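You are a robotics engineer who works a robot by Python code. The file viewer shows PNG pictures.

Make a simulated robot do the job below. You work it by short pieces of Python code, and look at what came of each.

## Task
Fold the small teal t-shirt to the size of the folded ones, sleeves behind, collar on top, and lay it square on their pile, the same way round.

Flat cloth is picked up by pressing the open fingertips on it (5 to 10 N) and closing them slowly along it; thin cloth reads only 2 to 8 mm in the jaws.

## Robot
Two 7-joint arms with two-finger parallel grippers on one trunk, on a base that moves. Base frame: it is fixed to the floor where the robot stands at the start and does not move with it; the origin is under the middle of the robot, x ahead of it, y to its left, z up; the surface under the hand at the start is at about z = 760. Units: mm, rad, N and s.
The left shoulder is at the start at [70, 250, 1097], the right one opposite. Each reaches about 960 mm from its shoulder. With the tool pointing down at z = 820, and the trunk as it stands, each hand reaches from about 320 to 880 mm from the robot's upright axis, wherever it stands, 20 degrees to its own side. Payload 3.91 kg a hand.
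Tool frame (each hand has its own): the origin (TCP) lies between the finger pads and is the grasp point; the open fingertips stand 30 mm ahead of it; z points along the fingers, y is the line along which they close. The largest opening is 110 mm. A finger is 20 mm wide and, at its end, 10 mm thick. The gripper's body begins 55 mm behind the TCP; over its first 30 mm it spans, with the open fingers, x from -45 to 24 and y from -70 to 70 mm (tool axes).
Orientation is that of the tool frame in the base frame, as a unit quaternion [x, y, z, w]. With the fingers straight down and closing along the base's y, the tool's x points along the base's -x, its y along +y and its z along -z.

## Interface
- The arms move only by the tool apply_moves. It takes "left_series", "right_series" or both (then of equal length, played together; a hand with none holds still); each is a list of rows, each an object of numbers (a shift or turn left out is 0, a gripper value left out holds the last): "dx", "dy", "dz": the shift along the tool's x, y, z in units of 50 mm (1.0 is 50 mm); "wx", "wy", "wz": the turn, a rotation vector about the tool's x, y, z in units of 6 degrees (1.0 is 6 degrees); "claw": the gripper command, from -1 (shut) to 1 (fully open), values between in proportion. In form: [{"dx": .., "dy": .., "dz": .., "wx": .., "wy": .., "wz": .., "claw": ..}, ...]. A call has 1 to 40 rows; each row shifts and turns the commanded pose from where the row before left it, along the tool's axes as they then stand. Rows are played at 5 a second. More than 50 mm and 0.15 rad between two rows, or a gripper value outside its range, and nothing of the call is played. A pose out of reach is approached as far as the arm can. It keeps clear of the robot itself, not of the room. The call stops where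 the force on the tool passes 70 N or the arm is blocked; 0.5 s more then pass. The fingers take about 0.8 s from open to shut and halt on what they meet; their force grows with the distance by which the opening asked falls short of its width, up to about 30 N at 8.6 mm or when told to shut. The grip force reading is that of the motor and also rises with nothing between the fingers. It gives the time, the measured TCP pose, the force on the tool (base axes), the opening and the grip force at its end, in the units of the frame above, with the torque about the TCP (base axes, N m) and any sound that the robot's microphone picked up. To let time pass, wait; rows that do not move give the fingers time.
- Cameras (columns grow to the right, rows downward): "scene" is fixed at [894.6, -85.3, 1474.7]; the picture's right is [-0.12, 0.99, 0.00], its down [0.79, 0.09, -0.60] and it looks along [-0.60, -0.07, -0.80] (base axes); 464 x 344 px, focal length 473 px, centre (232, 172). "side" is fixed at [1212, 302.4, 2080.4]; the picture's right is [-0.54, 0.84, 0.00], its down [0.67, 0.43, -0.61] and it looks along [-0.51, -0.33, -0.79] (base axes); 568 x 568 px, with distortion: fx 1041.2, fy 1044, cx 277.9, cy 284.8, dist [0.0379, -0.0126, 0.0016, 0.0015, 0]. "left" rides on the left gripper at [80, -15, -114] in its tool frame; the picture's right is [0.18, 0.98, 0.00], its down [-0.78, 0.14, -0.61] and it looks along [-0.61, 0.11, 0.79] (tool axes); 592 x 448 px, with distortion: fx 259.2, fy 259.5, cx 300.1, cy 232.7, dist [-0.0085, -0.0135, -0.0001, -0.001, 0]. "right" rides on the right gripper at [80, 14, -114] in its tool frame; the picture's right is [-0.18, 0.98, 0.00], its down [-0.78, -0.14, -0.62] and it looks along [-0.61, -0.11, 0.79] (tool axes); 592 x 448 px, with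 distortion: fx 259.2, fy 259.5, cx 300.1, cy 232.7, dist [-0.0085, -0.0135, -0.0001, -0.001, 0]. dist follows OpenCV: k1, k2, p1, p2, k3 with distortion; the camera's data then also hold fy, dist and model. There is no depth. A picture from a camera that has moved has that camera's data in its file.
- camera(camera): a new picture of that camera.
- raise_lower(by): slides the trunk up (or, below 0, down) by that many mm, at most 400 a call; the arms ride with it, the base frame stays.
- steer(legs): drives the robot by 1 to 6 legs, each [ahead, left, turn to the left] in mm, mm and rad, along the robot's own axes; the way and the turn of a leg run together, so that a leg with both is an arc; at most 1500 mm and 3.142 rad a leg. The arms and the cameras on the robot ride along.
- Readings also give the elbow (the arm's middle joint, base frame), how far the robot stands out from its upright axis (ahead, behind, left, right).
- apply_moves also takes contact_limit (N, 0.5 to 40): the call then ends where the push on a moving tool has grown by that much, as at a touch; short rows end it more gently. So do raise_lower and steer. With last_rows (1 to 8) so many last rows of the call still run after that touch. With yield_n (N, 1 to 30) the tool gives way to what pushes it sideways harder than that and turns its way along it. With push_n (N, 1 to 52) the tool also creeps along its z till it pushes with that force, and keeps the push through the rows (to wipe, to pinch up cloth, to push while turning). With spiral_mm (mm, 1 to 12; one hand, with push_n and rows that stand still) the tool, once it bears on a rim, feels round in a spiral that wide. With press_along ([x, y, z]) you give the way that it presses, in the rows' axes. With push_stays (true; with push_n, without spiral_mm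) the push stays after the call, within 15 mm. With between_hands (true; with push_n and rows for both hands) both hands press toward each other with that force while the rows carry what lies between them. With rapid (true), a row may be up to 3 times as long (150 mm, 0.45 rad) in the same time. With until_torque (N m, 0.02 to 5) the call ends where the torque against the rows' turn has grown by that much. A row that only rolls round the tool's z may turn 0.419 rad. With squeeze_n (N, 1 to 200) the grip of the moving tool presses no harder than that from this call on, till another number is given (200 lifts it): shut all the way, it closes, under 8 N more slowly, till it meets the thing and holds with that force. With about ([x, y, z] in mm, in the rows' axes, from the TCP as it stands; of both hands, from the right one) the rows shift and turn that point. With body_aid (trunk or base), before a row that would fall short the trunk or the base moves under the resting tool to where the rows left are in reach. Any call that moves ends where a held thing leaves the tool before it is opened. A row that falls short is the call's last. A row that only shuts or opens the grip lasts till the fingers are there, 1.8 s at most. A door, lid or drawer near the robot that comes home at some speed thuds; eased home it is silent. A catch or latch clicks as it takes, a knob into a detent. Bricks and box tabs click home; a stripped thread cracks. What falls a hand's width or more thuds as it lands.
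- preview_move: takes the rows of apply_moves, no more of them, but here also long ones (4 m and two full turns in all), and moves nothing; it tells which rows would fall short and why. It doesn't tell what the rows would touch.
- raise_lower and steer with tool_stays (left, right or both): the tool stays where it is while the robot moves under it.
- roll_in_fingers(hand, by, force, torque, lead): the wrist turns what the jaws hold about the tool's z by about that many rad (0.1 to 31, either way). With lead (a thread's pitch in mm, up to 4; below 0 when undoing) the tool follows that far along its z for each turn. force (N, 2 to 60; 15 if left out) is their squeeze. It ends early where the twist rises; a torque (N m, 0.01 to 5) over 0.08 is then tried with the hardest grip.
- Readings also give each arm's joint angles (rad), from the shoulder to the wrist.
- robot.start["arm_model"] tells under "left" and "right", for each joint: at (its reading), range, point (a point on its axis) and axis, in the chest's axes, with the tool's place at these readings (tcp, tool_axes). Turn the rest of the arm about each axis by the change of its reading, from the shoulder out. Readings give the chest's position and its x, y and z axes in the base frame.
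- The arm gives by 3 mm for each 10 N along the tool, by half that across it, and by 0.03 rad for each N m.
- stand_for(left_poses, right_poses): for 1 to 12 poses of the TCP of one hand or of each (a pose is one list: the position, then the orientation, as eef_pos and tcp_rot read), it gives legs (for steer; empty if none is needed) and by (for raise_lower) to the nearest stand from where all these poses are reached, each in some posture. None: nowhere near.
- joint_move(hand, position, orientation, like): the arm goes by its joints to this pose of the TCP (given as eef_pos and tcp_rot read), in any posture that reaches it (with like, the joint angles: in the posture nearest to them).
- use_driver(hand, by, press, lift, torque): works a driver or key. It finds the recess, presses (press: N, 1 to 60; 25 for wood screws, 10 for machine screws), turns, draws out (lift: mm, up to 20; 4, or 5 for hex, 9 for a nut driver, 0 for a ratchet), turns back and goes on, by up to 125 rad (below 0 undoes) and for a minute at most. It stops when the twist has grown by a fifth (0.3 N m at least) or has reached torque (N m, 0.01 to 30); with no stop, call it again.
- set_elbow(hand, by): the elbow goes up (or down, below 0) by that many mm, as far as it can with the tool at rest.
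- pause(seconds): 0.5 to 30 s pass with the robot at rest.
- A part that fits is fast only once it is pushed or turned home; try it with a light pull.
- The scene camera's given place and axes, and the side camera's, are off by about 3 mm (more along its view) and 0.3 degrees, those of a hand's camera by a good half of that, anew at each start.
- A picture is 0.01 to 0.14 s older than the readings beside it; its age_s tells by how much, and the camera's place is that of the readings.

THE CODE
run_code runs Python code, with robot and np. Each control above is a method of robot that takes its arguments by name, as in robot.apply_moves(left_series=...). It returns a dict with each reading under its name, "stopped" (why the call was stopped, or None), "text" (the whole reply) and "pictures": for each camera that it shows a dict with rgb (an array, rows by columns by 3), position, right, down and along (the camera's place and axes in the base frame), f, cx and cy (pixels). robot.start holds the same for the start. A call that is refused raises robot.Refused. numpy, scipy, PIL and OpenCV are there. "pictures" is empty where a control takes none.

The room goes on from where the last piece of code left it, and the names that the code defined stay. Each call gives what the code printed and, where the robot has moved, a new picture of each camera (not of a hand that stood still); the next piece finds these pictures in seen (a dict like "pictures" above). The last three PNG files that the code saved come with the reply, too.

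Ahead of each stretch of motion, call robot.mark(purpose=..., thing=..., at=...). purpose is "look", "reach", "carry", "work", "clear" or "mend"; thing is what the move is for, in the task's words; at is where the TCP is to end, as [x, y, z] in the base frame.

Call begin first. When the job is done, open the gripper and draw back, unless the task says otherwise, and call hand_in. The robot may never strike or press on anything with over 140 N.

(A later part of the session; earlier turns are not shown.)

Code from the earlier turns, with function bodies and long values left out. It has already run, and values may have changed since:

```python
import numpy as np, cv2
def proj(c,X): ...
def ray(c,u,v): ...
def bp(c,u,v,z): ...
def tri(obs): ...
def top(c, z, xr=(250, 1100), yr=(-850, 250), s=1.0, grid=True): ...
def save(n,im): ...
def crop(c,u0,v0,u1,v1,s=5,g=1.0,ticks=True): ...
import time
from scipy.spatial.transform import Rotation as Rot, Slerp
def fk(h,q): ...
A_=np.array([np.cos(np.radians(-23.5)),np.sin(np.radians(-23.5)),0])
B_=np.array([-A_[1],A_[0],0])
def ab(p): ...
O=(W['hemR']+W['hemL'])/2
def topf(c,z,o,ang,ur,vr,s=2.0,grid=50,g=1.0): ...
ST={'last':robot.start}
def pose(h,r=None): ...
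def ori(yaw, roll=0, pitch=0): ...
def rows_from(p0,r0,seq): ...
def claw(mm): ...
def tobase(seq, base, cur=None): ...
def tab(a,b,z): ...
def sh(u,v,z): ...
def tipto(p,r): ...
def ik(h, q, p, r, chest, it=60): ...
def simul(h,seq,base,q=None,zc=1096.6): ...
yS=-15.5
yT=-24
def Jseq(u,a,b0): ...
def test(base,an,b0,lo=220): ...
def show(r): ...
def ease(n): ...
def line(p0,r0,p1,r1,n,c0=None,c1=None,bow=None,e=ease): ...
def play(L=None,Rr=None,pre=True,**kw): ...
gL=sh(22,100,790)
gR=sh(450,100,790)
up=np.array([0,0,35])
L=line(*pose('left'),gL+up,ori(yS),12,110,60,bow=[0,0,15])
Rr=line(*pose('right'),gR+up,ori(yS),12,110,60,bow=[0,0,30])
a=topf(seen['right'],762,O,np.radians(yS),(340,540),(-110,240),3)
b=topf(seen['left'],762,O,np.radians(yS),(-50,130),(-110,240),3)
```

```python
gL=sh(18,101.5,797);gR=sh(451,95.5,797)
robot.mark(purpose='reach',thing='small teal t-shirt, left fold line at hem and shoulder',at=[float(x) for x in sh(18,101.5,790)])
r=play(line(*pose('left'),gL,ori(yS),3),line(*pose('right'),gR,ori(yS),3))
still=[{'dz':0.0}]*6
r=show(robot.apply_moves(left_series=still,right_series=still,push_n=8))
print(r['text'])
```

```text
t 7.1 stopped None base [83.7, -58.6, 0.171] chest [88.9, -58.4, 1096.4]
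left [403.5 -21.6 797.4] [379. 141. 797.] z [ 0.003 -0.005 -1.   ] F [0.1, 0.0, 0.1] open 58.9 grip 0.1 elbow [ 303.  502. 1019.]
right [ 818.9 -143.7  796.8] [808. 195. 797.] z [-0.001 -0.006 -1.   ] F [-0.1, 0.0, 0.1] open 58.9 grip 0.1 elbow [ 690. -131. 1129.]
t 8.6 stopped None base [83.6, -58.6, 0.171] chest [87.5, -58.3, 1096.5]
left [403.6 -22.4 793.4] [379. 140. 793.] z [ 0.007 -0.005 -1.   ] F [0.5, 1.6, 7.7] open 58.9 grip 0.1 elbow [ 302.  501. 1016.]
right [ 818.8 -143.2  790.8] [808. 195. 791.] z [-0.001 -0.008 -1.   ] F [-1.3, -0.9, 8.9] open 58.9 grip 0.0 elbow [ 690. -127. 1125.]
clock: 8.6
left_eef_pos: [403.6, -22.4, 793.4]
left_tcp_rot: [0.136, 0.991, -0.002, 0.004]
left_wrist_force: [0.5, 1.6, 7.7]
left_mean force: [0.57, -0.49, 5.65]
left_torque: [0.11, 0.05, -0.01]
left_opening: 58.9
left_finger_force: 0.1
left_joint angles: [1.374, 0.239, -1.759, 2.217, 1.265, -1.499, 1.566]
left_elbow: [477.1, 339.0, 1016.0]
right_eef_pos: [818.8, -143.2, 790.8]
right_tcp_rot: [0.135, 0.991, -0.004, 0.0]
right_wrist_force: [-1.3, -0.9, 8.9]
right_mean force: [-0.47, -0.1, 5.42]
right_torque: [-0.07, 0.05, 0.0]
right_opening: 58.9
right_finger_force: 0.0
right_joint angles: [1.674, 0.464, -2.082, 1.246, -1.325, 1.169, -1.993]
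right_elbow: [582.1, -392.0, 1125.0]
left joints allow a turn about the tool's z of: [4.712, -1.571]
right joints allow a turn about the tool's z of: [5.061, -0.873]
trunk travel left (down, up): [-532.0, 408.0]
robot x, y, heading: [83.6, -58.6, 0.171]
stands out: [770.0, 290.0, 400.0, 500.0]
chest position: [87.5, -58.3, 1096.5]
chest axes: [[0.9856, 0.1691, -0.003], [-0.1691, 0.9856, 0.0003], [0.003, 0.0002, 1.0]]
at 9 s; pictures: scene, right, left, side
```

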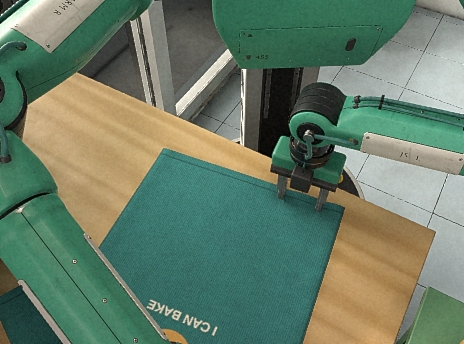

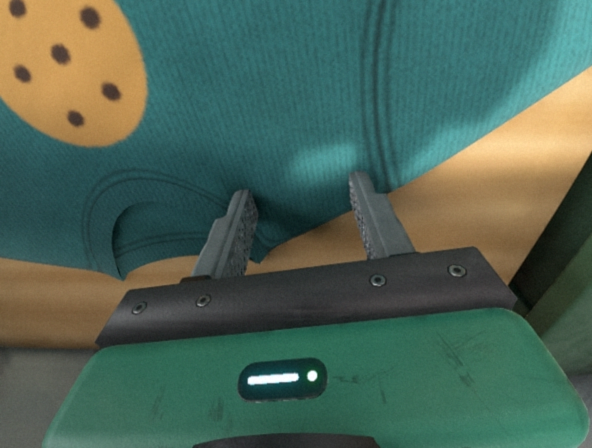

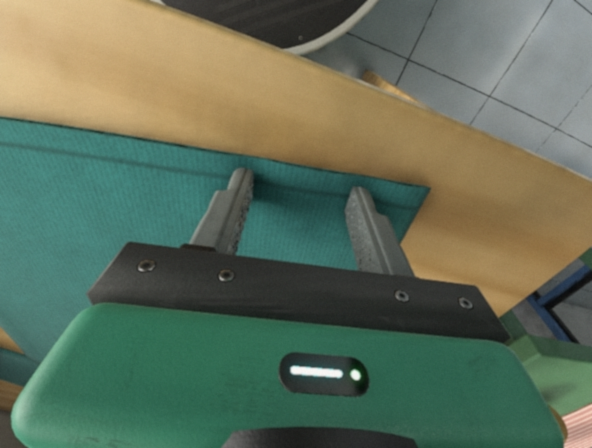

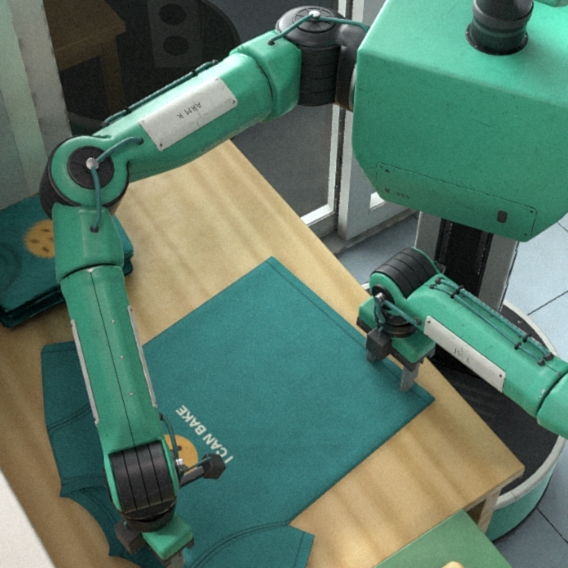

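```python
cl=[{'claw':float(claw(w))} for w in np.linspace(59,0,13)[1:]]+[{'claw':-1.0}]*2
r=show(robot.apply_moves(left_series=cl,right_series=cl,push_n=8))
save('b.png',crop(seen['right'],150,90,450,290,4,.8))
save('c.png',crop(seen['left'],170,90,450,270,4,.8))
```

```text
t 16.6 stopped None base [83.7, -58.6, 0.171] chest [87.6, -58.4, 1096.5]
left [403.4 -22.  793.6] [379. 141. 794.] z [ 0.007 -0.007 -1.   ] F [0.3, -1.5, 6.2] open 5.6 grip 4.9 elbow [ 302.  502. 1015.]
right [ 818.8 -142.8  790.9] [808. 196. 791.] z [-0.001 -0.008 -1.   ] F [-1.4, -0.3, 8.3] open 6.5 grip 4.7 elbow [ 690. -127. 1125.]
at 17 s; pictures: scene, right, left, side, b.png, c.png
```

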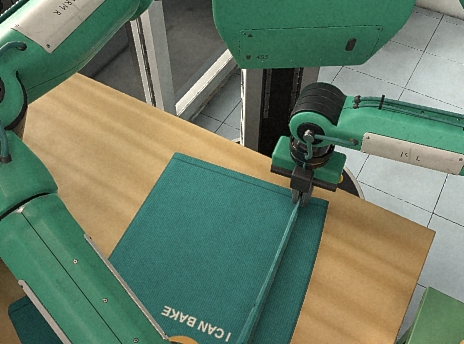

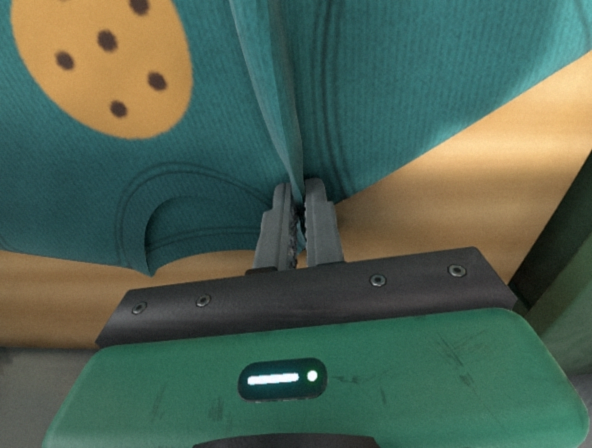

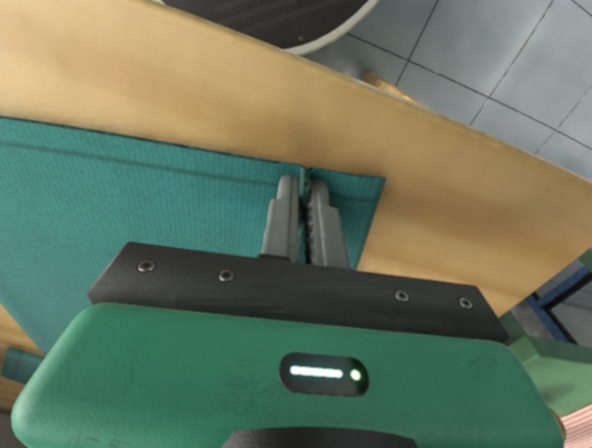

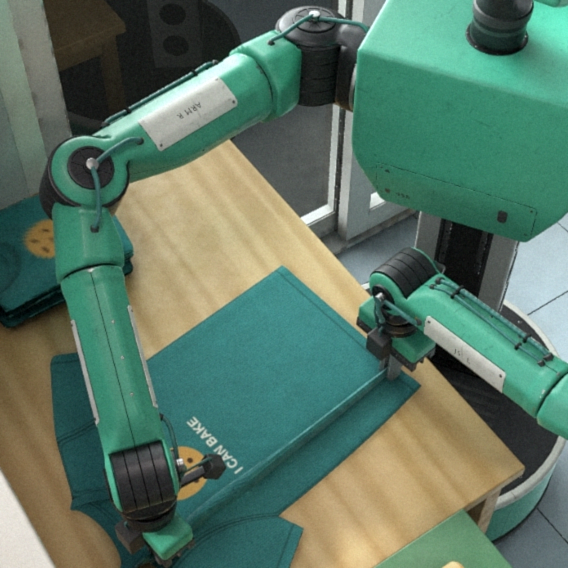

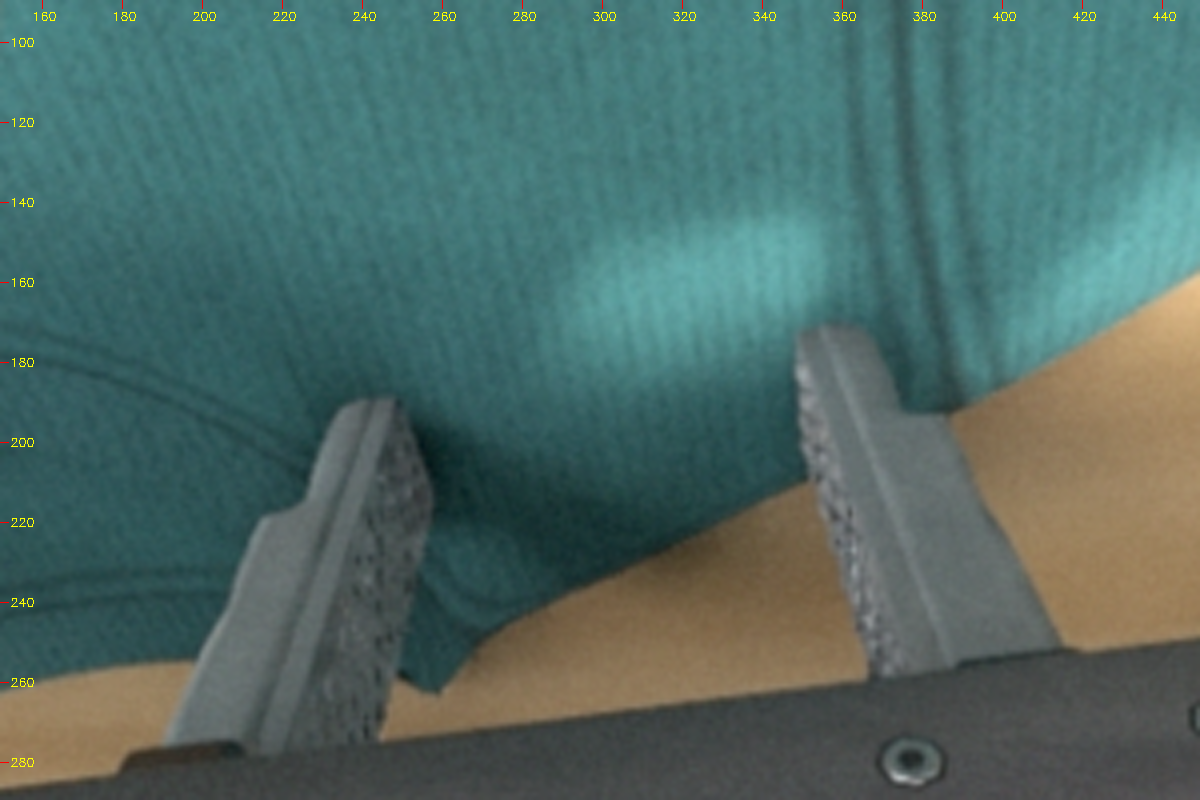

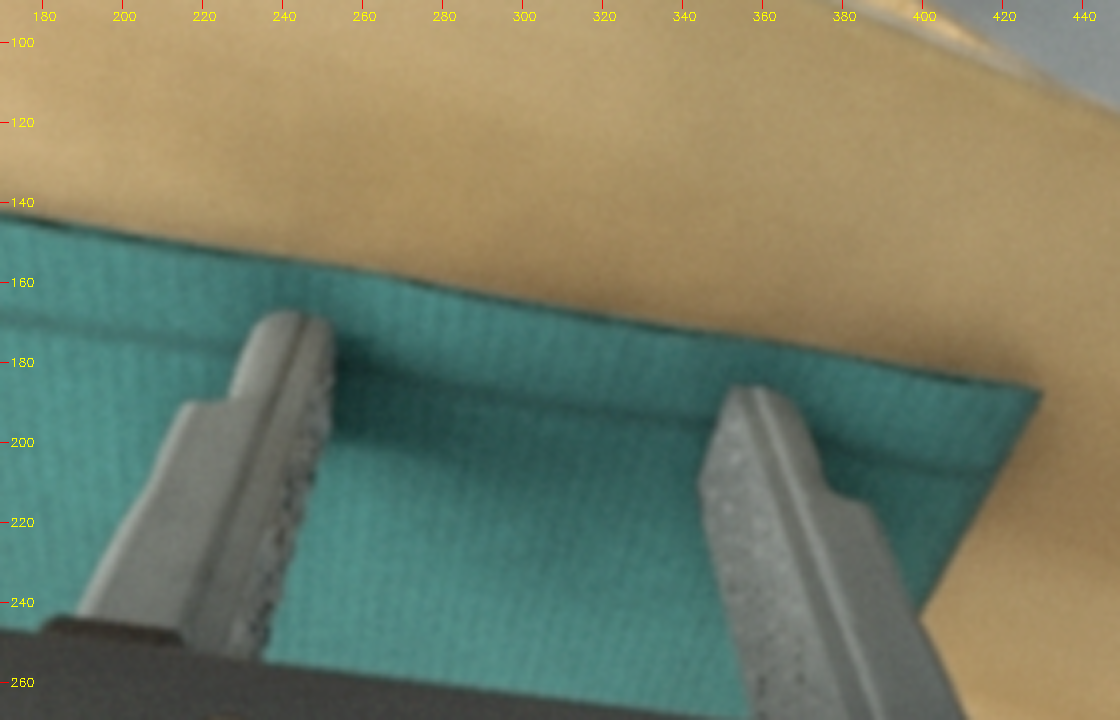

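```python
pl,_=pose('left');pr,_=pose('right');D=np.linalg.norm((pl-pr)[:2]);print(D)
cur=dict(a=float(((pl+pr)/2)@A_),b=float(((pl+pr)/2)@B_),h=0.,yaw=float(np.degrees(np.arctan2(*(pr-pl)[1::-1]))),roll=0.,D=float(D));print(cur)
def hands(s):
    c=tab(s['a'],s['b'],762+s['h']);d=np.array([np.cos(np.radians(s['yaw'])),np.sin(np.radians(s['yaw'])),0]);r=ori(s['yaw']+.6,s['roll'])
    cw=None if s.get('w') is None else claw(s['w'])
    return (tipto(c-d*s['D']/2+[0,0,1],r),r,cw),(tipto(c+d*s['D']/2-[0,0,1],r),r,cw)
def interp(s0,s1,n,e=ease): return [{k:s0[k]+(s1.get(k,s0[k])-s0[k])*t for k in s0} for t in e(n)]
def go(states,hf=None,**kw):
    global cur
    hs=[(hf or hands)(s) for s in states]
    r=play([x[0] for x in hs],[x[1] for x in hs],**kw)
    if r is not None: cur=dict(states[-1])
    return r
top_=dict(a=631,b=205,h=405,yaw=-24,D=D+3)
robot.mark(purpose='work',thing='small teal t-shirt, lift by the fold line so that the side hangs behind',at=[float(x) for x in hands({**cur,**top_})[0][0]])
r=go(interp(cur,dict(a=607,b=170,h=150,yaw=-19,D=D+3),8))
```

```text
432.60813677044956
{'a': 593.2723347361895, 'b': 168.1098058908837, 'h': 0.0, 'yaw': -16.214644422791814, 'roll': 0.0, 'D': 432.60813677044956}
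t 19.1 stopped None base [83.7, -58.6, 0.171] chest [88.8, -58.6, 1095.6]
left [419.7 -16.8 939.3] [392. 152. 939.] z [-0.003  0.005 -1.   ] F [0.3, -0.3, -0.4] open 5.3 grip 4.7 elbow [ 306.  509. 1103.]
right [ 829.9 -158.8  936.2] [824. 185. 936.] z [ 0.001  0.004 -1.   ] F [-0.7, 0.0, -0.3] open 6.2 grip 3.6 elbow [ 683. -156. 1194.]
at 19 s; pictures: scene, right, left, side
```

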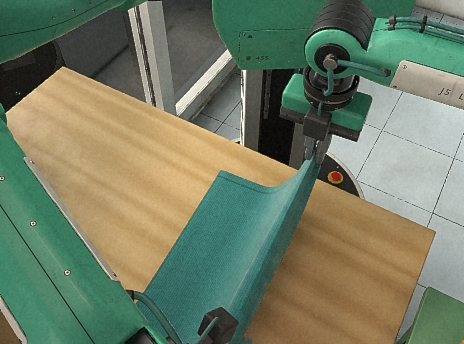

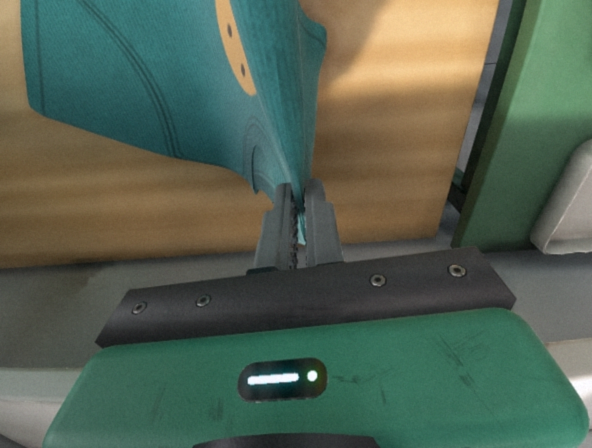

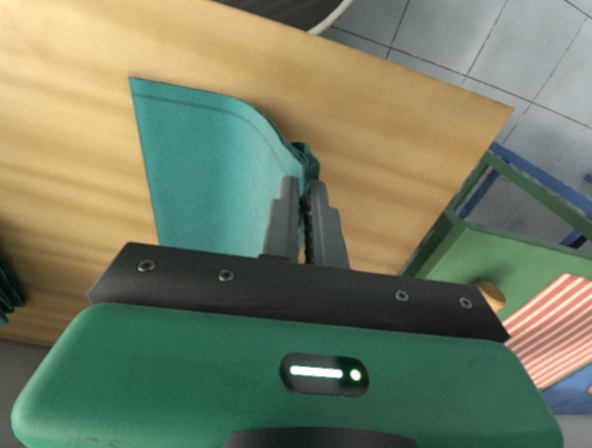

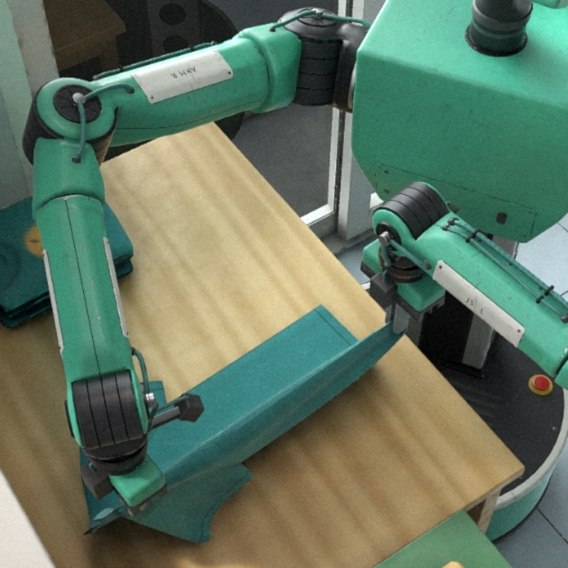

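```python
save('c.png',crop(seen['left'],220,80,380,220,7,.8))
r=go(interp(cur,top_,12))
```

```text
t 22.3 stopped None base [83.7, -58.6, 0.171] chest [89.0, -58.1, 1097.3]
left [ 461.3   25.9 1198. ] [ 413.  208. 1198.] z [-0.001 -0.006 -1.   ] F [0.5, -0.5, -0.4] open 5.0 grip 4.6 elbow [ 218.  511. 1301.]
right [ 859.3 -151.4 1196.6] [ 848.  204. 1197.] z [-0.002  0.    -1.   ] F [-0.7, 0.1, -0.4] open 6.2 grip 3.7 elbow [ 633.  -87. 1287.]
at 22 s; pictures: scene, right, left, side, c.png
```

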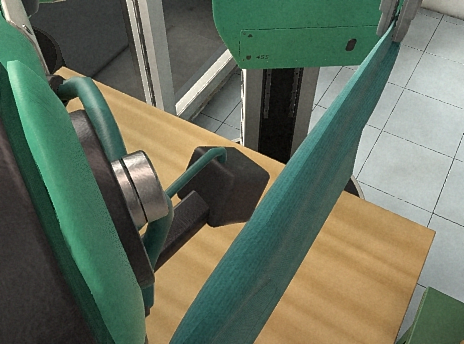

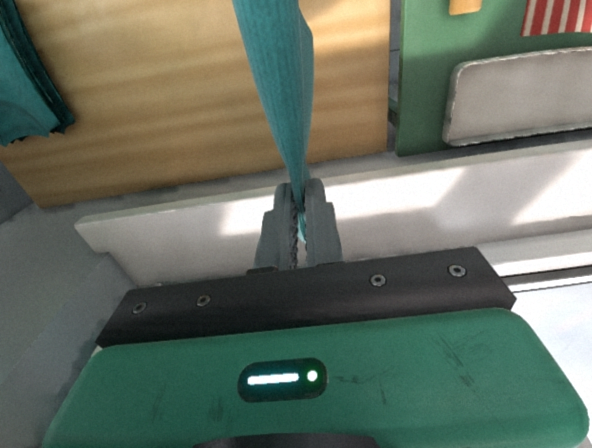

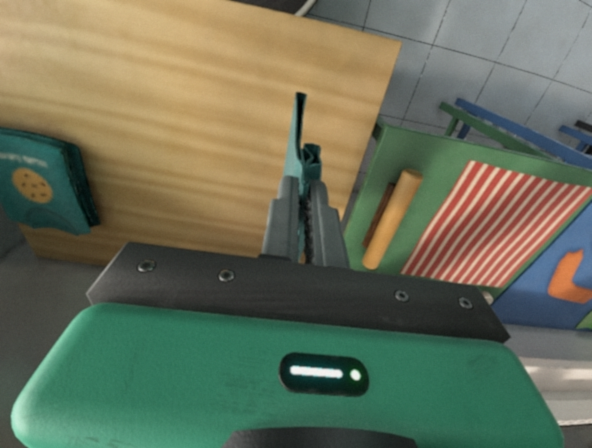

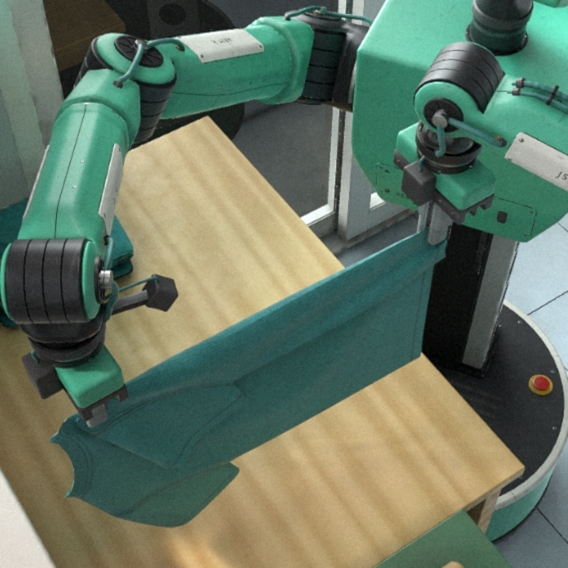

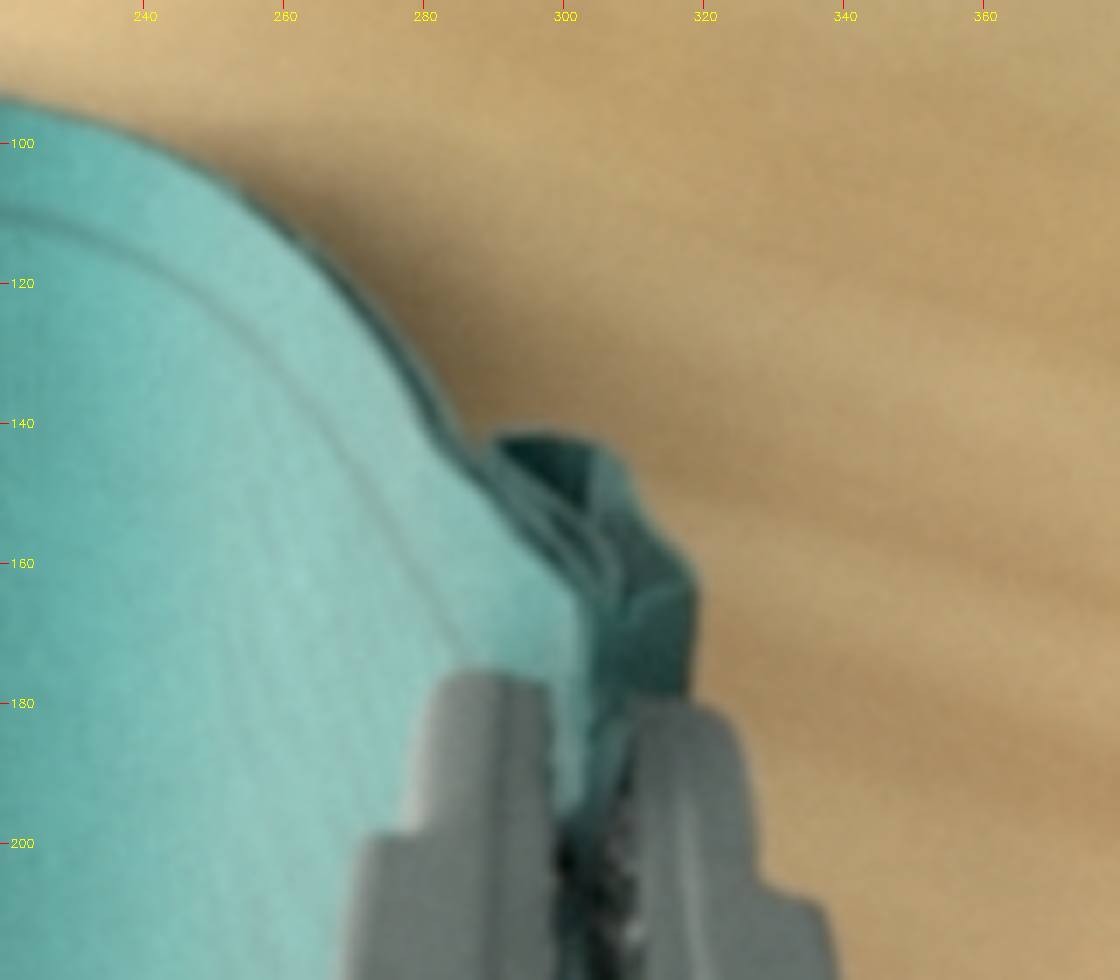

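```python
def plane(c,o,e1,e2,r1,r2,s=2.0,grid=50,g=.75):
    # image right = e1, image up = e2
    xs=r1[0]+np.arange(int((r1[1]-r1[0])*s))/s; ys=r2[1]-np.arange(int((r2[1]-r2[0])*s))/s
    X=np.array(o,float)+xs[None,:,None]*np.array(e1)+ys[:,None,None]*np.array(e2)
    uv,zz=proj(c,X);uv[zz<=0]=-10
    im=cv2.remap(np.ascontiguousarray(c['rgb']),uv[...,0].astype('f4'),uv[...,1].astype('f4'),cv2.INTER_CUBIC)
    im=(255*(im/255.)**g).astype('u1');ov=im.copy()
    for y in range(int(np.ceil(r2[0]/grid)*grid),int(r2[1]),grid):
        r=int((r2[1]-y)*s);cv2.line(ov,(0,r),(im.shape[1],r),(255,255,255),1)
        for m in (im,ov):cv2.putText(m,str(y),(2,r-2),0,.45,(255,255,0),1)
    for x in range(int(np.ceil(r1[0]/grid)*grid),int(r1[1]),grid):
        r=int((x-r1[0])*s);cv2.line(ov,(r,0),(r,im.shape[0]),(255,255,255),1)
        for m in (im,ov):cv2.putText(m,str(x),(r+2,12),0,.45,(255,255,0),1)
    return cv2.addWeighted(im,.7,ov,.3,0)
save('a.png',plane(seen['side'],tab(0,207,760),A_,[0,0,1],(350,950),(0,470),2))
save('b.png',crop(seen['left'],260,80,350,230,7,.7))
save('c.png',crop(seen['side'],40,200,480,540,3,.7))
```

```text
at 22 s; pictures: a.png, b.png, c.png
```

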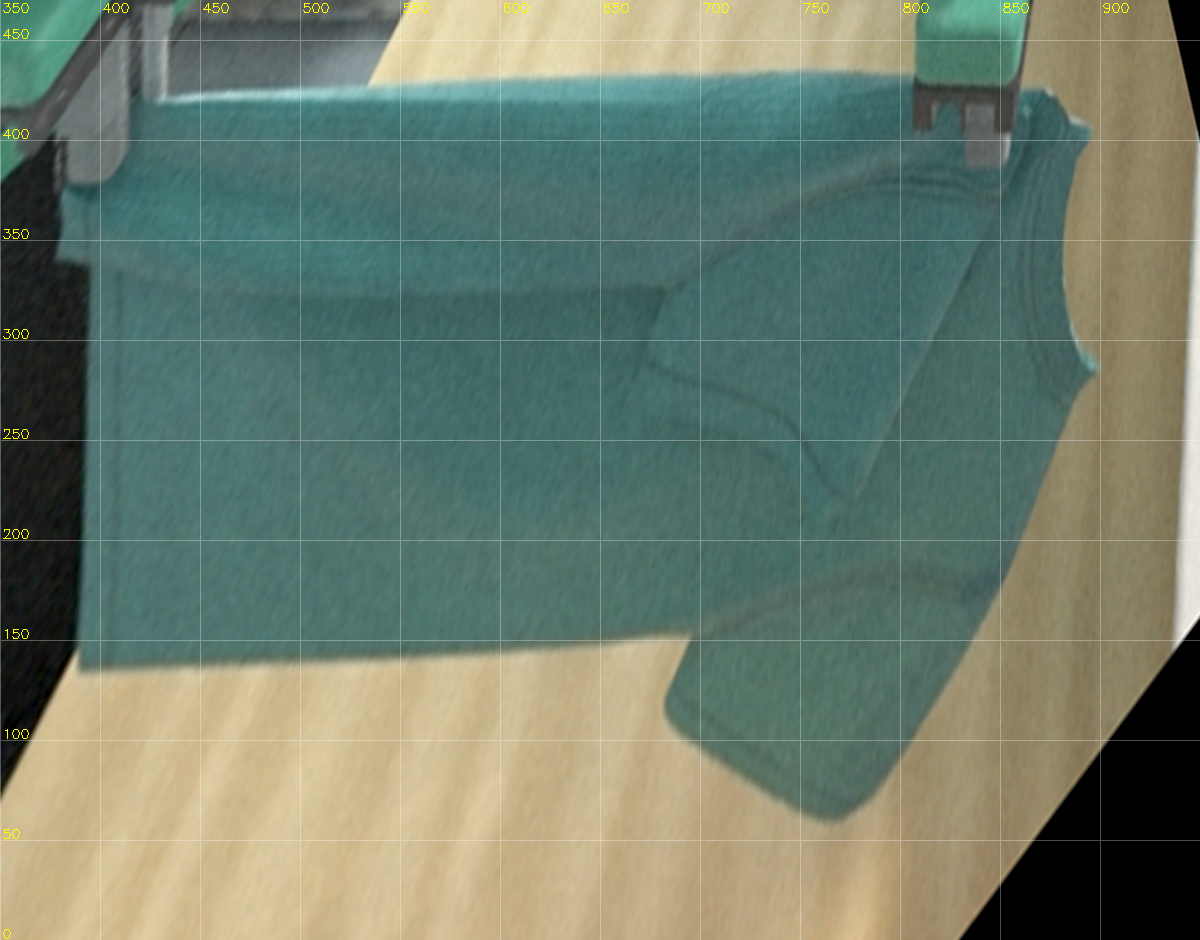

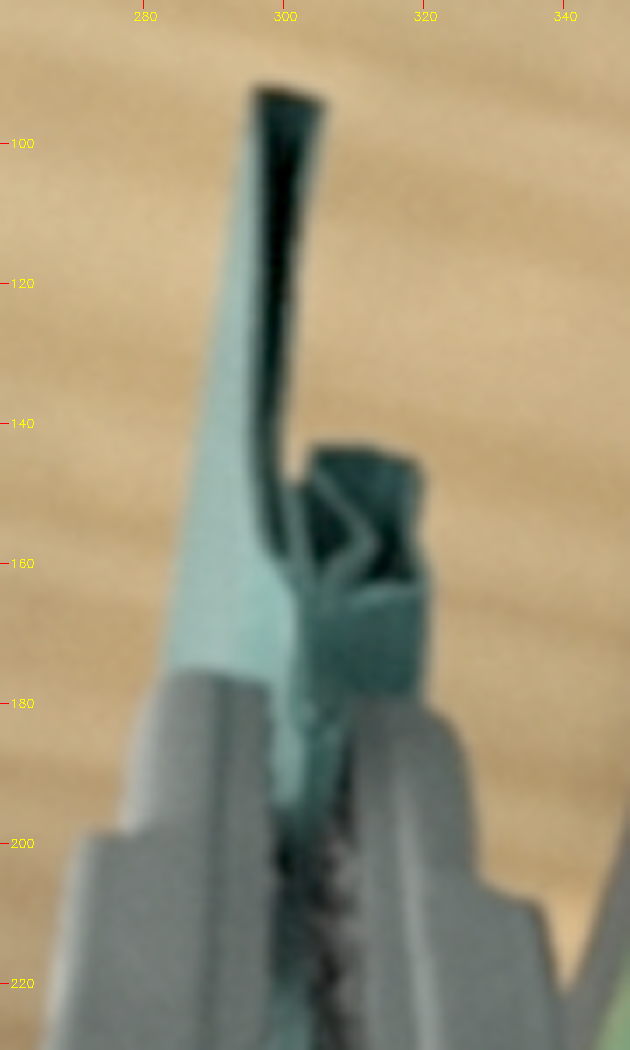

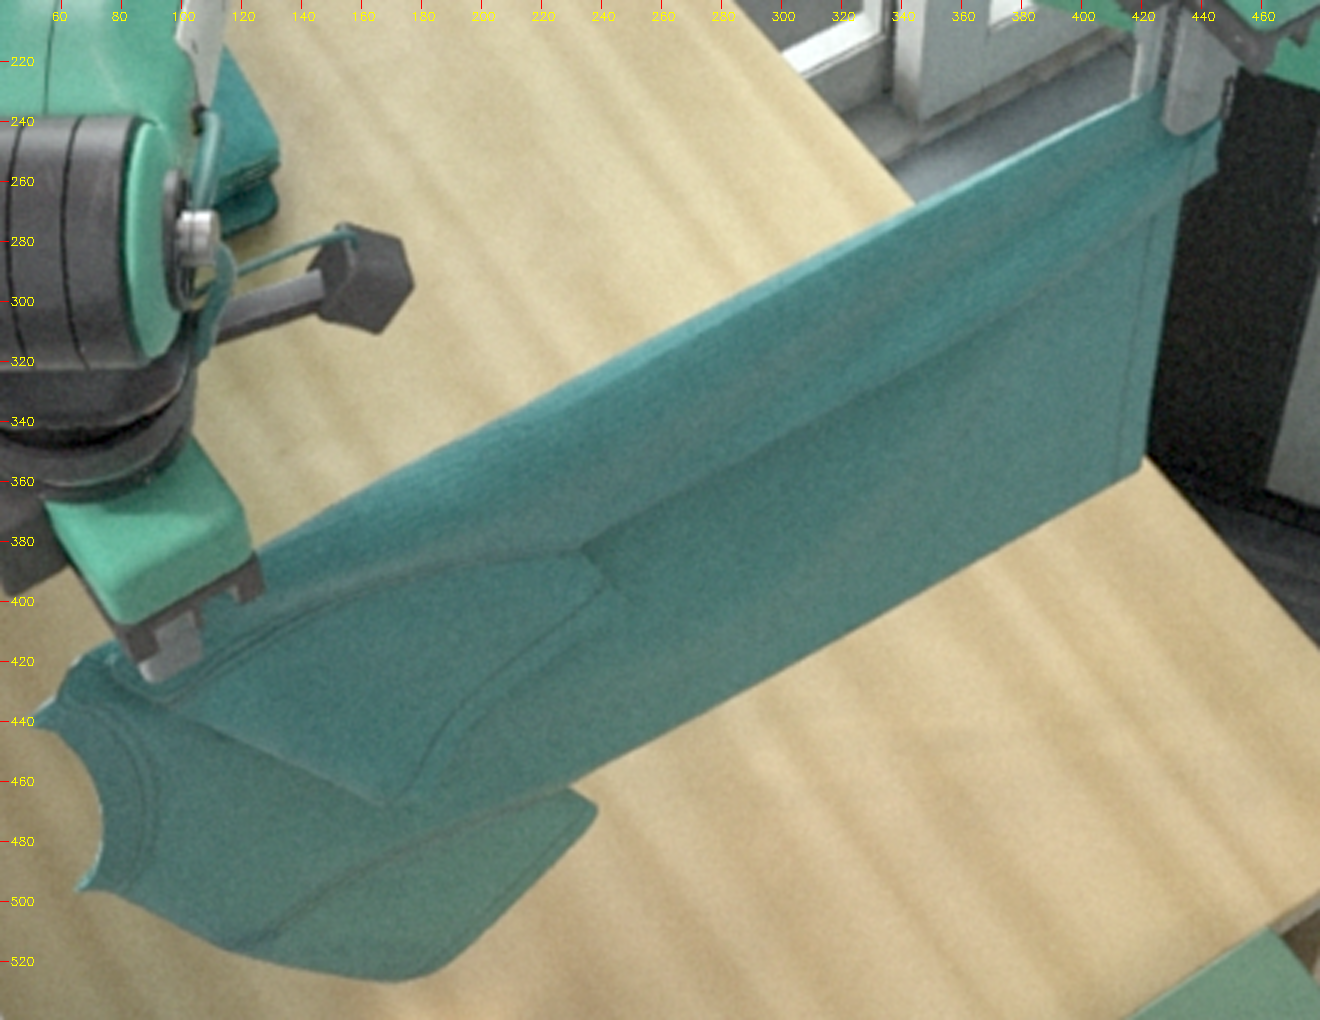

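```python
import shutil;print(shutil.which('gcc'),shutil.which('cc'))
def sim2d(lens,path,Lg=28,mu=.5,muc=.6,ds=9.,th=5.,ground=None,snaps=8,dt=3e-4):
    # lens: free lengths of chains (chain0 on -x side, chain1 on +x side); path: list of (t,x,h,roll deg; tips point to -x)
    path=np.array(path,float);T=path[-1,0]
    def hand(t):
        x,h,ro=[np.interp(t,path[:,0],path[:,k]) for k in (1,2,3)];ro=np.radians(ro)
        return np.array([x,h]),np.array([-np.sin(ro),-np.cos(ro)]),np.array([np.cos(ro),-np.sin(ro)])
    p,d,n=hand(0);X=[];seg=[];tri_=[];fix=[];ids=[]
    for c,l in enumerate(lens):
        N=int(round(l/ds))+2;o=len(X);off=(c-.5)*th
        X+=[p+n*off+d*ds*(i-1) for i in range(N)];seg+=[(o+i,o+i+1) for i in range(N-1)];tri_+=[o+i for i in range(1,N-1)]
        fix+=[(o,off,-ds),(o+1,off,0)];ids.append(np.arange(o,o+N))
    X=np.array(X);V_=np.zeros_like(X);seg=np.array(seg);tr=np.array(tri_);N=len(X)
    ks=2.5e6;kb=9810*Lg**3/ds**2;kc=1e6;out=[];steps=int(T/dt);I,Jj=np.meshgrid(np.arange(N),np.arange(len(seg)),indexing='ij')
    okp=(abs(I-seg[Jj,0])>2)&(abs(I-seg[Jj,1])>2)
    def add(F,i,f): F[:,0]+=np.bincount(i,f[:,0],N);F[:,1]+=np.bincount(i,f[:,1],N)
    for s in range(steps):
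        t=s*dt;F=np.zeros_like(X);F[:,1]-=9810;F-=6*V_
        e=X[seg[:,1]]-X[seg[:,0]];l=np.hypot(e[:,0],e[:,1]);u=e/l[:,None]
        f=u*(ks*(l-ds)+200*((V_[seg[:,1]]-V_[seg[:,0]])*u).sum(1))[:,None];F[seg[:,0]]+=f;F[seg[:,1]]-=f
        e1=X[tr]-X[tr-1];e2=X[tr+1]-X[tr];an=np.arctan2(e1[:,0]*e2[:,1]-e1[:,1]*e2[:,0],(e1*e2).sum(1))
        n1=np.c_[-e1[:,1],e1[:,0]]/(e1**2).sum(1)[:,None];n2=np.c_[-e2[:,1],e2[:,0]]/(e2**2).sum(1)[:,None];M=(kb*an)[:,None]
        F[tr-1]-=M*n1;F[tr+1]-=M*n2;F[tr]+=M*(n1+n2)
        if s%25==0:
            mid=(X[seg[:,0]]+X[seg[:,1]])/2;pi,pj=np.nonzero(okp&(((X[:,None]-mid[None])**2).sum(2)<(ds+th)**2))
        if len(pi):
            w=(((X[pi]-X[seg[pj,0]])*e[pj]).sum(1)/l[pj]**2).clip(0,1)[:,None];dd=X[pi]-X[seg[pj,0]]-w*e[pj];dl=np.hypot(dd[:,0],dd[:,1])+1e-9
            fn=.4*kc*(th-dl).clip(0);nn=dd/dl[:,None];tt=np.c_[-nn[:,1],nn[:,0]];vr=V_[pi]-(1-w)*V_[seg[pj,0]]-w*V_[seg[pj,1]]
            ft=(-600*(vr*tt).sum(1)).clip(-muc*fn,muc*fn);f=nn*(fn-(fn>0)*100*(vr*nn).sum(1))[:,None]+tt*ft[:,None]
            add(F,pi,f);add(F,seg[pj,0],-(1-w)*f);add(F,seg[pj,1],-w*f)
        gz=0 if ground is None else ground(X[:,0])
        pen=(gz+th/2-X[:,1]).clip(0,6);fn=(kc*pen-(pen>0)*500*V_[:,1]).clip(0);F[:,1]+=fn
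        F[:,0]+=(-V_[:,0]/dt-F[:,0]).clip(-mu*fn,mu*fn)
        V_+=F*dt;X+=V_*dt
        p,d,n=hand(t)
        for i,off,al in fix: X[i]=p+n*off+d*al;V_[i]=0
        if s%(steps//snaps)==steps//snaps-1: out.append([X[k].copy() for k in ids])
    return out
def draw(outs,xr=(-80,260),hr=(-5,330),s=.75):
    rows=[]
    for out in outs:
        ims=[]
        for o in out:
            im=np.full((int((hr[1]-hr[0])*s),int((xr[1]-xr[0])*s),3),255,'u1')
            for x in range(-500,500,50): cv2.line(im,(int((x-xr[0])*s),0),(int((x-xr[0])*s),999),(150,150,150) if x==0 else (225,225,225),1)
            cv2.line(im,(0,int(hr[1]*s)),(999,int(hr[1]*s)),(0,0,0),1)
            for c,col in zip(o,[(0,0,200),(200,0,0)]): cv2.polylines(im,[np.c_[(c[:,0]-xr[0])*s,(hr[1]-c[:,1])*s].astype('i4')],False,col,1,cv2.LINE_AA)
            im[:,-1]=0;ims.append(im)
        rows.append(np.hstack(ims))
    return np.vstack(rows)
t0=time.time()
path=[(0,205,375,0),(.6,175,340,0),(2.4,0,165,0),(2.8,5,150,10),(4.2,165,12,35),(4.8,165,12,35)]
outs=[sim2d(l,path) for l in [(255,55),(352,155)]]
print(time.time()-t0)
for o in outs: print(o[-1][0][:,0].min(),o[-1][0][-1],o[-1][1][-1])
save('a.png',draw(outs))
```

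```text
None None
6.692875623703003
16.206426394092748 [102.41221867   2.4684087 ] [115.13287391   2.47277891]
13.200465082770563 [201.53838853   2.49015899] [18.11100515 16.26808832]
at 22 s; pictures: none, as the robot has not moved
```

View /workdir/runs/start0/a.png

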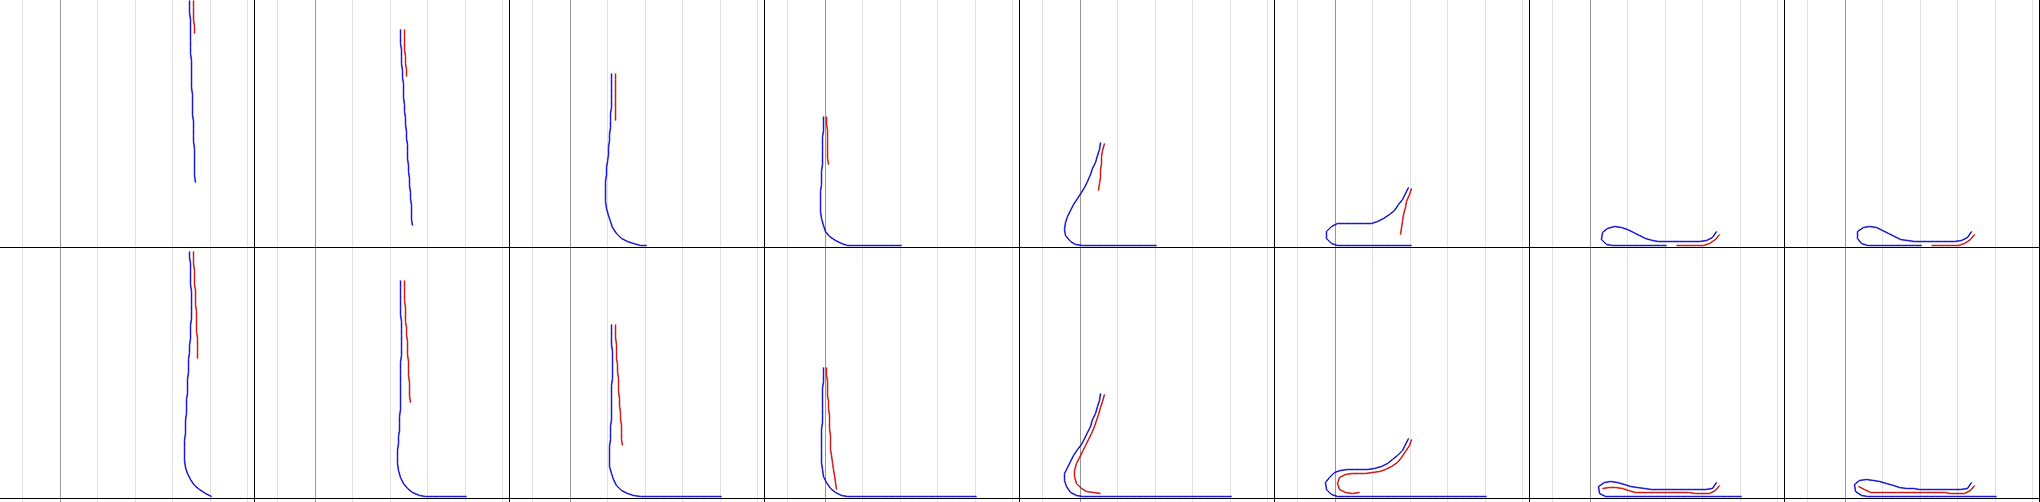

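```python
outs=[]
path=[(0,205,375,0),(.6,180,345,0),(2.2,20,192,0),(2.5,22,178,5),(3.2,95,122,22),(4.3,203,12,35),(4.8,203,12,35)]
for Lg,mu in [(20,.5),(30,.35)]:
    for l in [(258,55),(350,155)]:
        o=sim2d(l,path,Lg=Lg,mu=mu,snaps=12);outs.append(o[4:11]);print(Lg,mu,l,o[-1][0][:,0].min().round(),o[-1][0][-1].round(),o[-1][1][-1].round())
save('s.png',draw(outs,(-30,240),(-5,260),.8))
```

```text
20 0.5 (258, 55) 30.0 [109.   2.] [153.   2.]
20 0.5 (350, 155) 31.0 [200.   2.] [53.  7.]
30 0.35 (258, 55) 35.0 [109.   2.] [153.   2.]
30 0.35 (350, 155) 34.0 [201.   2.] [53.  7.]
at 22 s; pictures: s.png
```

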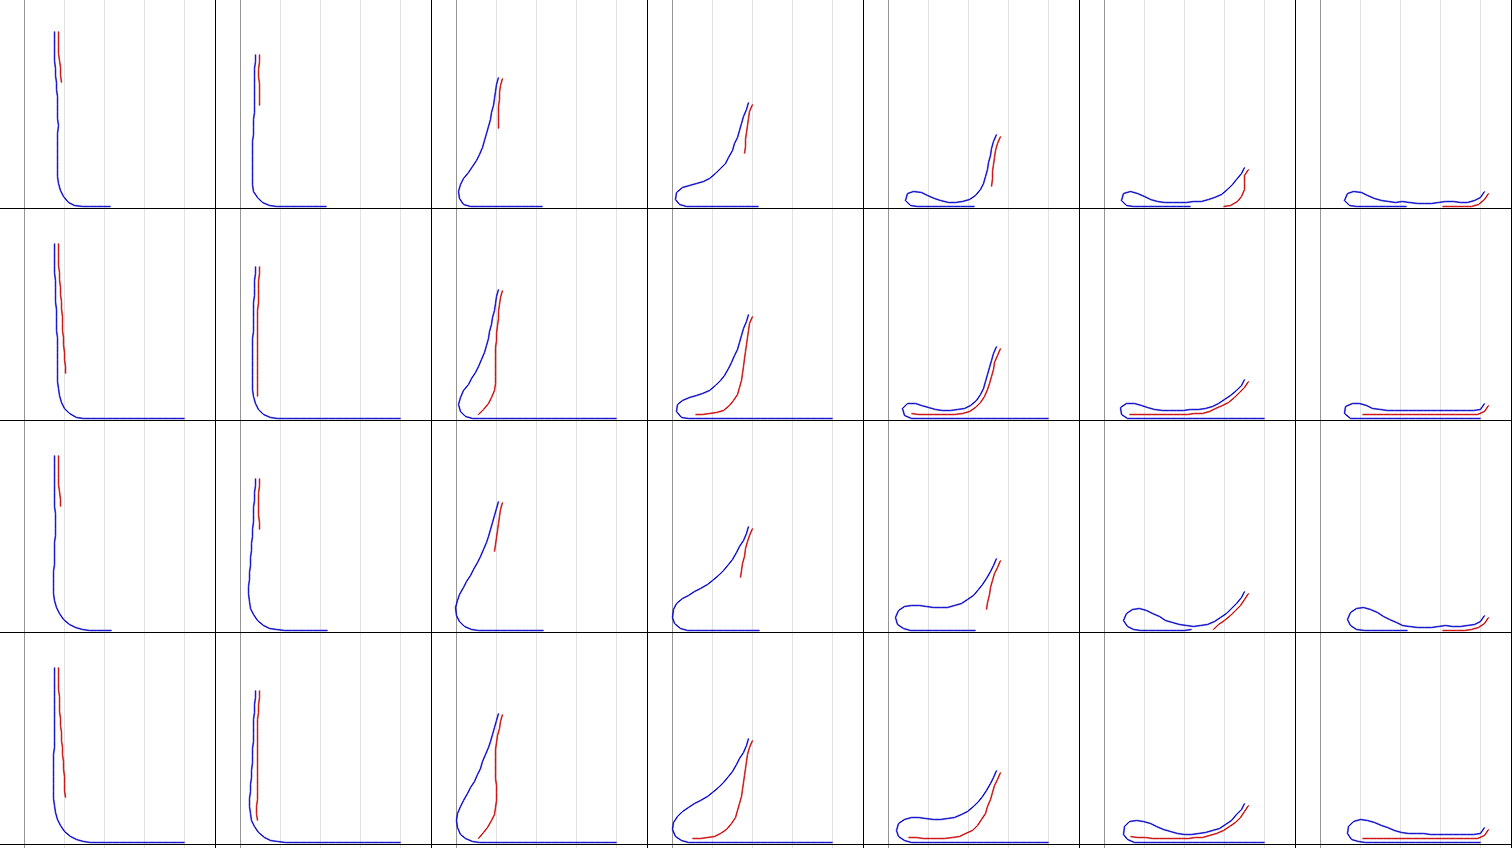

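View /workdir/runs/start0/s.png

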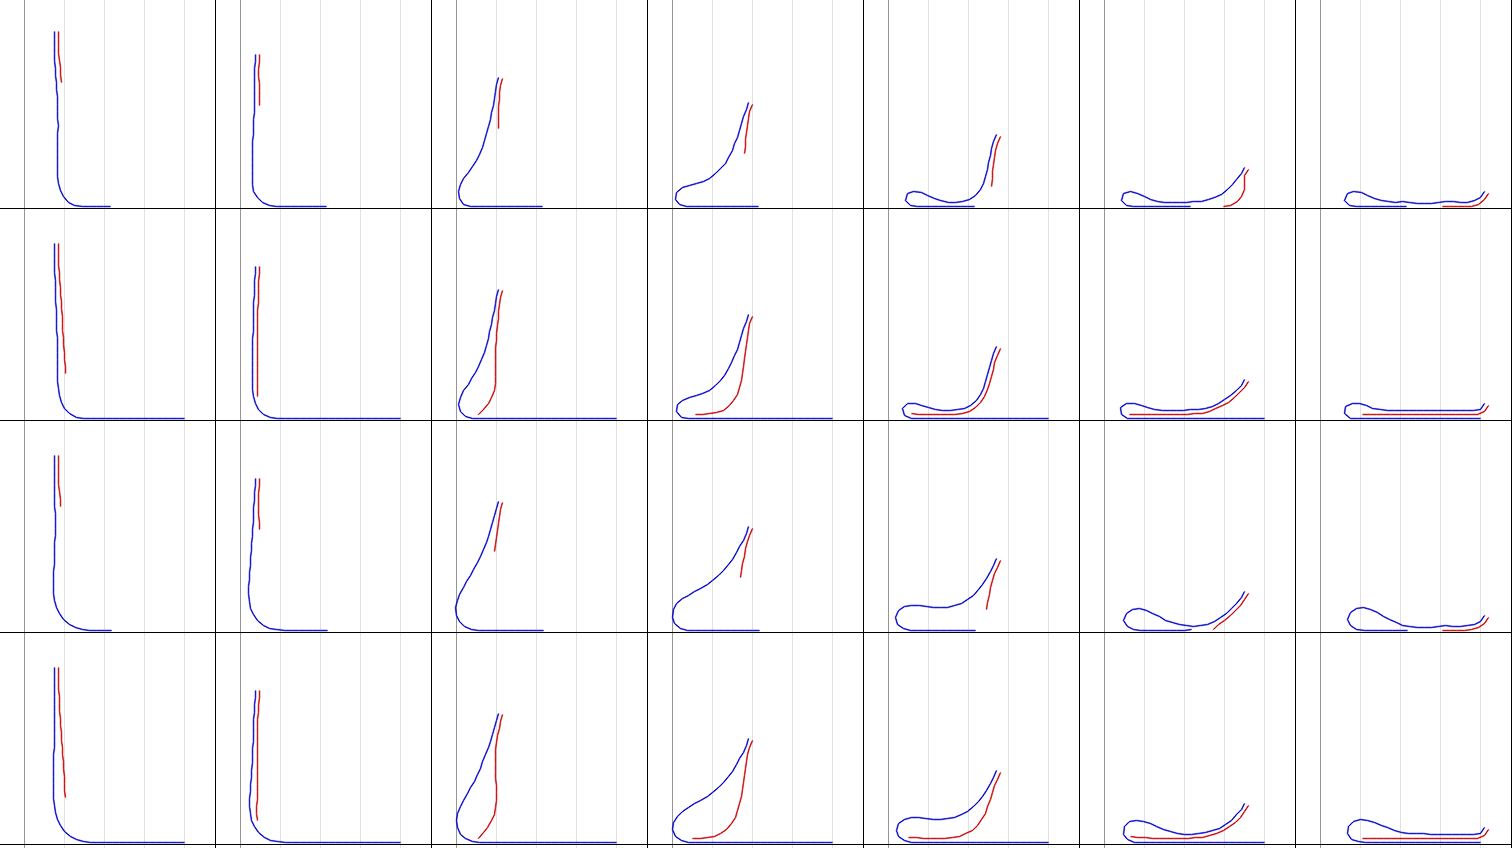

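```python
def spline(s0,keys,n,e=ease):
    from scipy.interpolate import PchipInterpolator
    ks=[dict(s0)]
    for k in keys: ks.append({**ks[-1],**k})
    d=np.r_[0,np.cumsum([max(1e-3,np.linalg.norm([b[c]-a[c] for c in ('a','b','h')])) for a,b in zip(ks,ks[1:])])];d/=d[-1]
    f={c:PchipInterpolator(d,[k[c] for k in ks]) for c in s0}
    return [{c:float(f[c](min(t,1))) for c in s0} for t in e(n)]
st=spline(cur,[dict(b=180,h=355),dict(b=145,h=320),dict(b=15,h=186)],15)
robot.mark(purpose='work',thing='small teal t-shirt, lay the right sleeve and side face down',at=[float(x) for x in hands(st[-1])[0][0]])
r=go(st)
```

```text
t 26.1 stopped None base [83.7, -58.6, 0.171] chest [88.5, -59.7, 1096.6]
left [ 384.  -148.3  977.2] [411.  17. 977.] z [ 0.005  0.005 -1.   ] F [1.2, -0.6, -0.2] open 5.0 grip 4.0 elbow [ 364.  376. 1242.]
right [ 782.9 -327.2  976.7] [848.  12. 977.] z [ 0.  0. -1.] F [-1.1, 0.4, -0.4] open 6.2 grip 3.7 elbow [ 663. -310. 1204.]
at 26 s; pictures: scene, right, left, side
```

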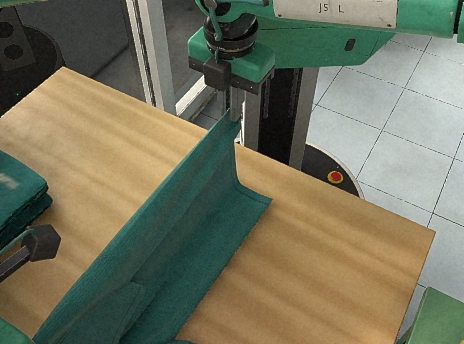

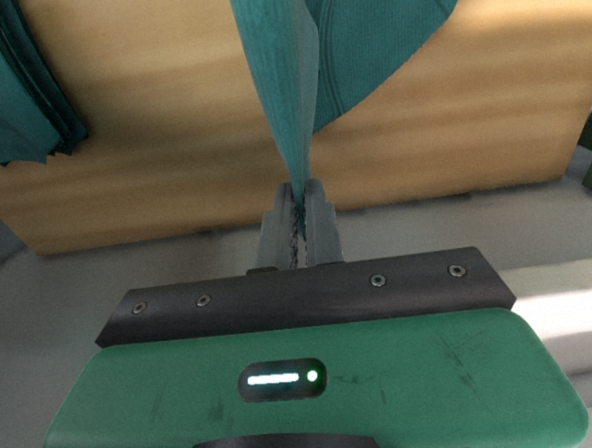

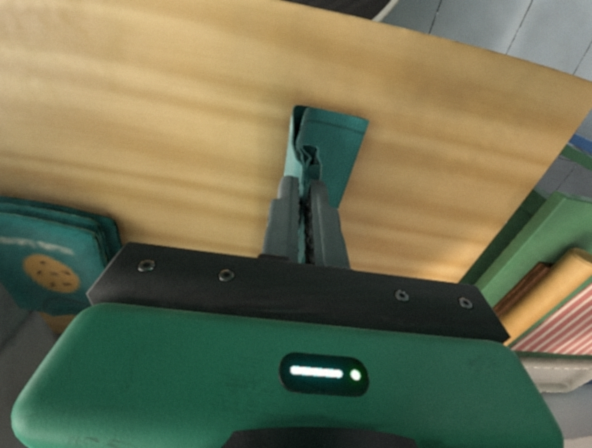

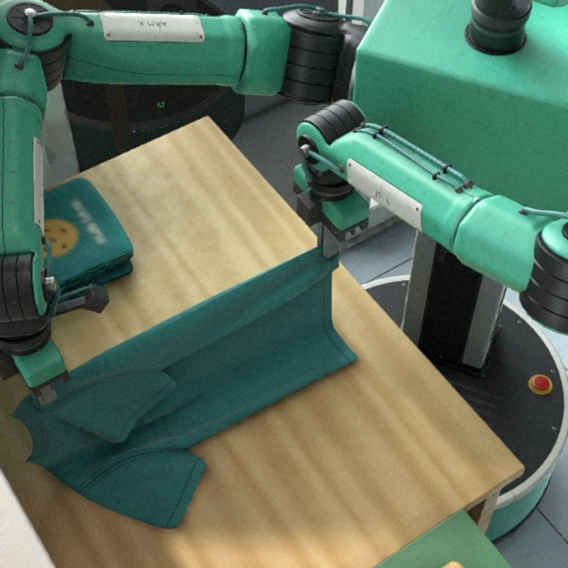

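```python
aT=np.radians(-23.5);Z0=np.zeros(3)
save('a.png',np.hstack([topf(seen['side'],762,Z0,aT,(350,950),(-60,260),1.7,g=.7),topf(seen['scene'],762,Z0,aT,(350,950),(-60,260),1.7,g=.7)]))
save('b.png',np.hstack([topf(seen['left'],762,Z0,aT,(350,550),(-60,260),1.7,g=.7),topf(seen['right'],762,Z0,aT,(720,920),(-60,260),1.7,g=.7)]))
save('c.png',crop(seen['left'],260,90,380,220,7,.7))
```

```text
at 26 s; pictures: a.png, b.png, c.png
```

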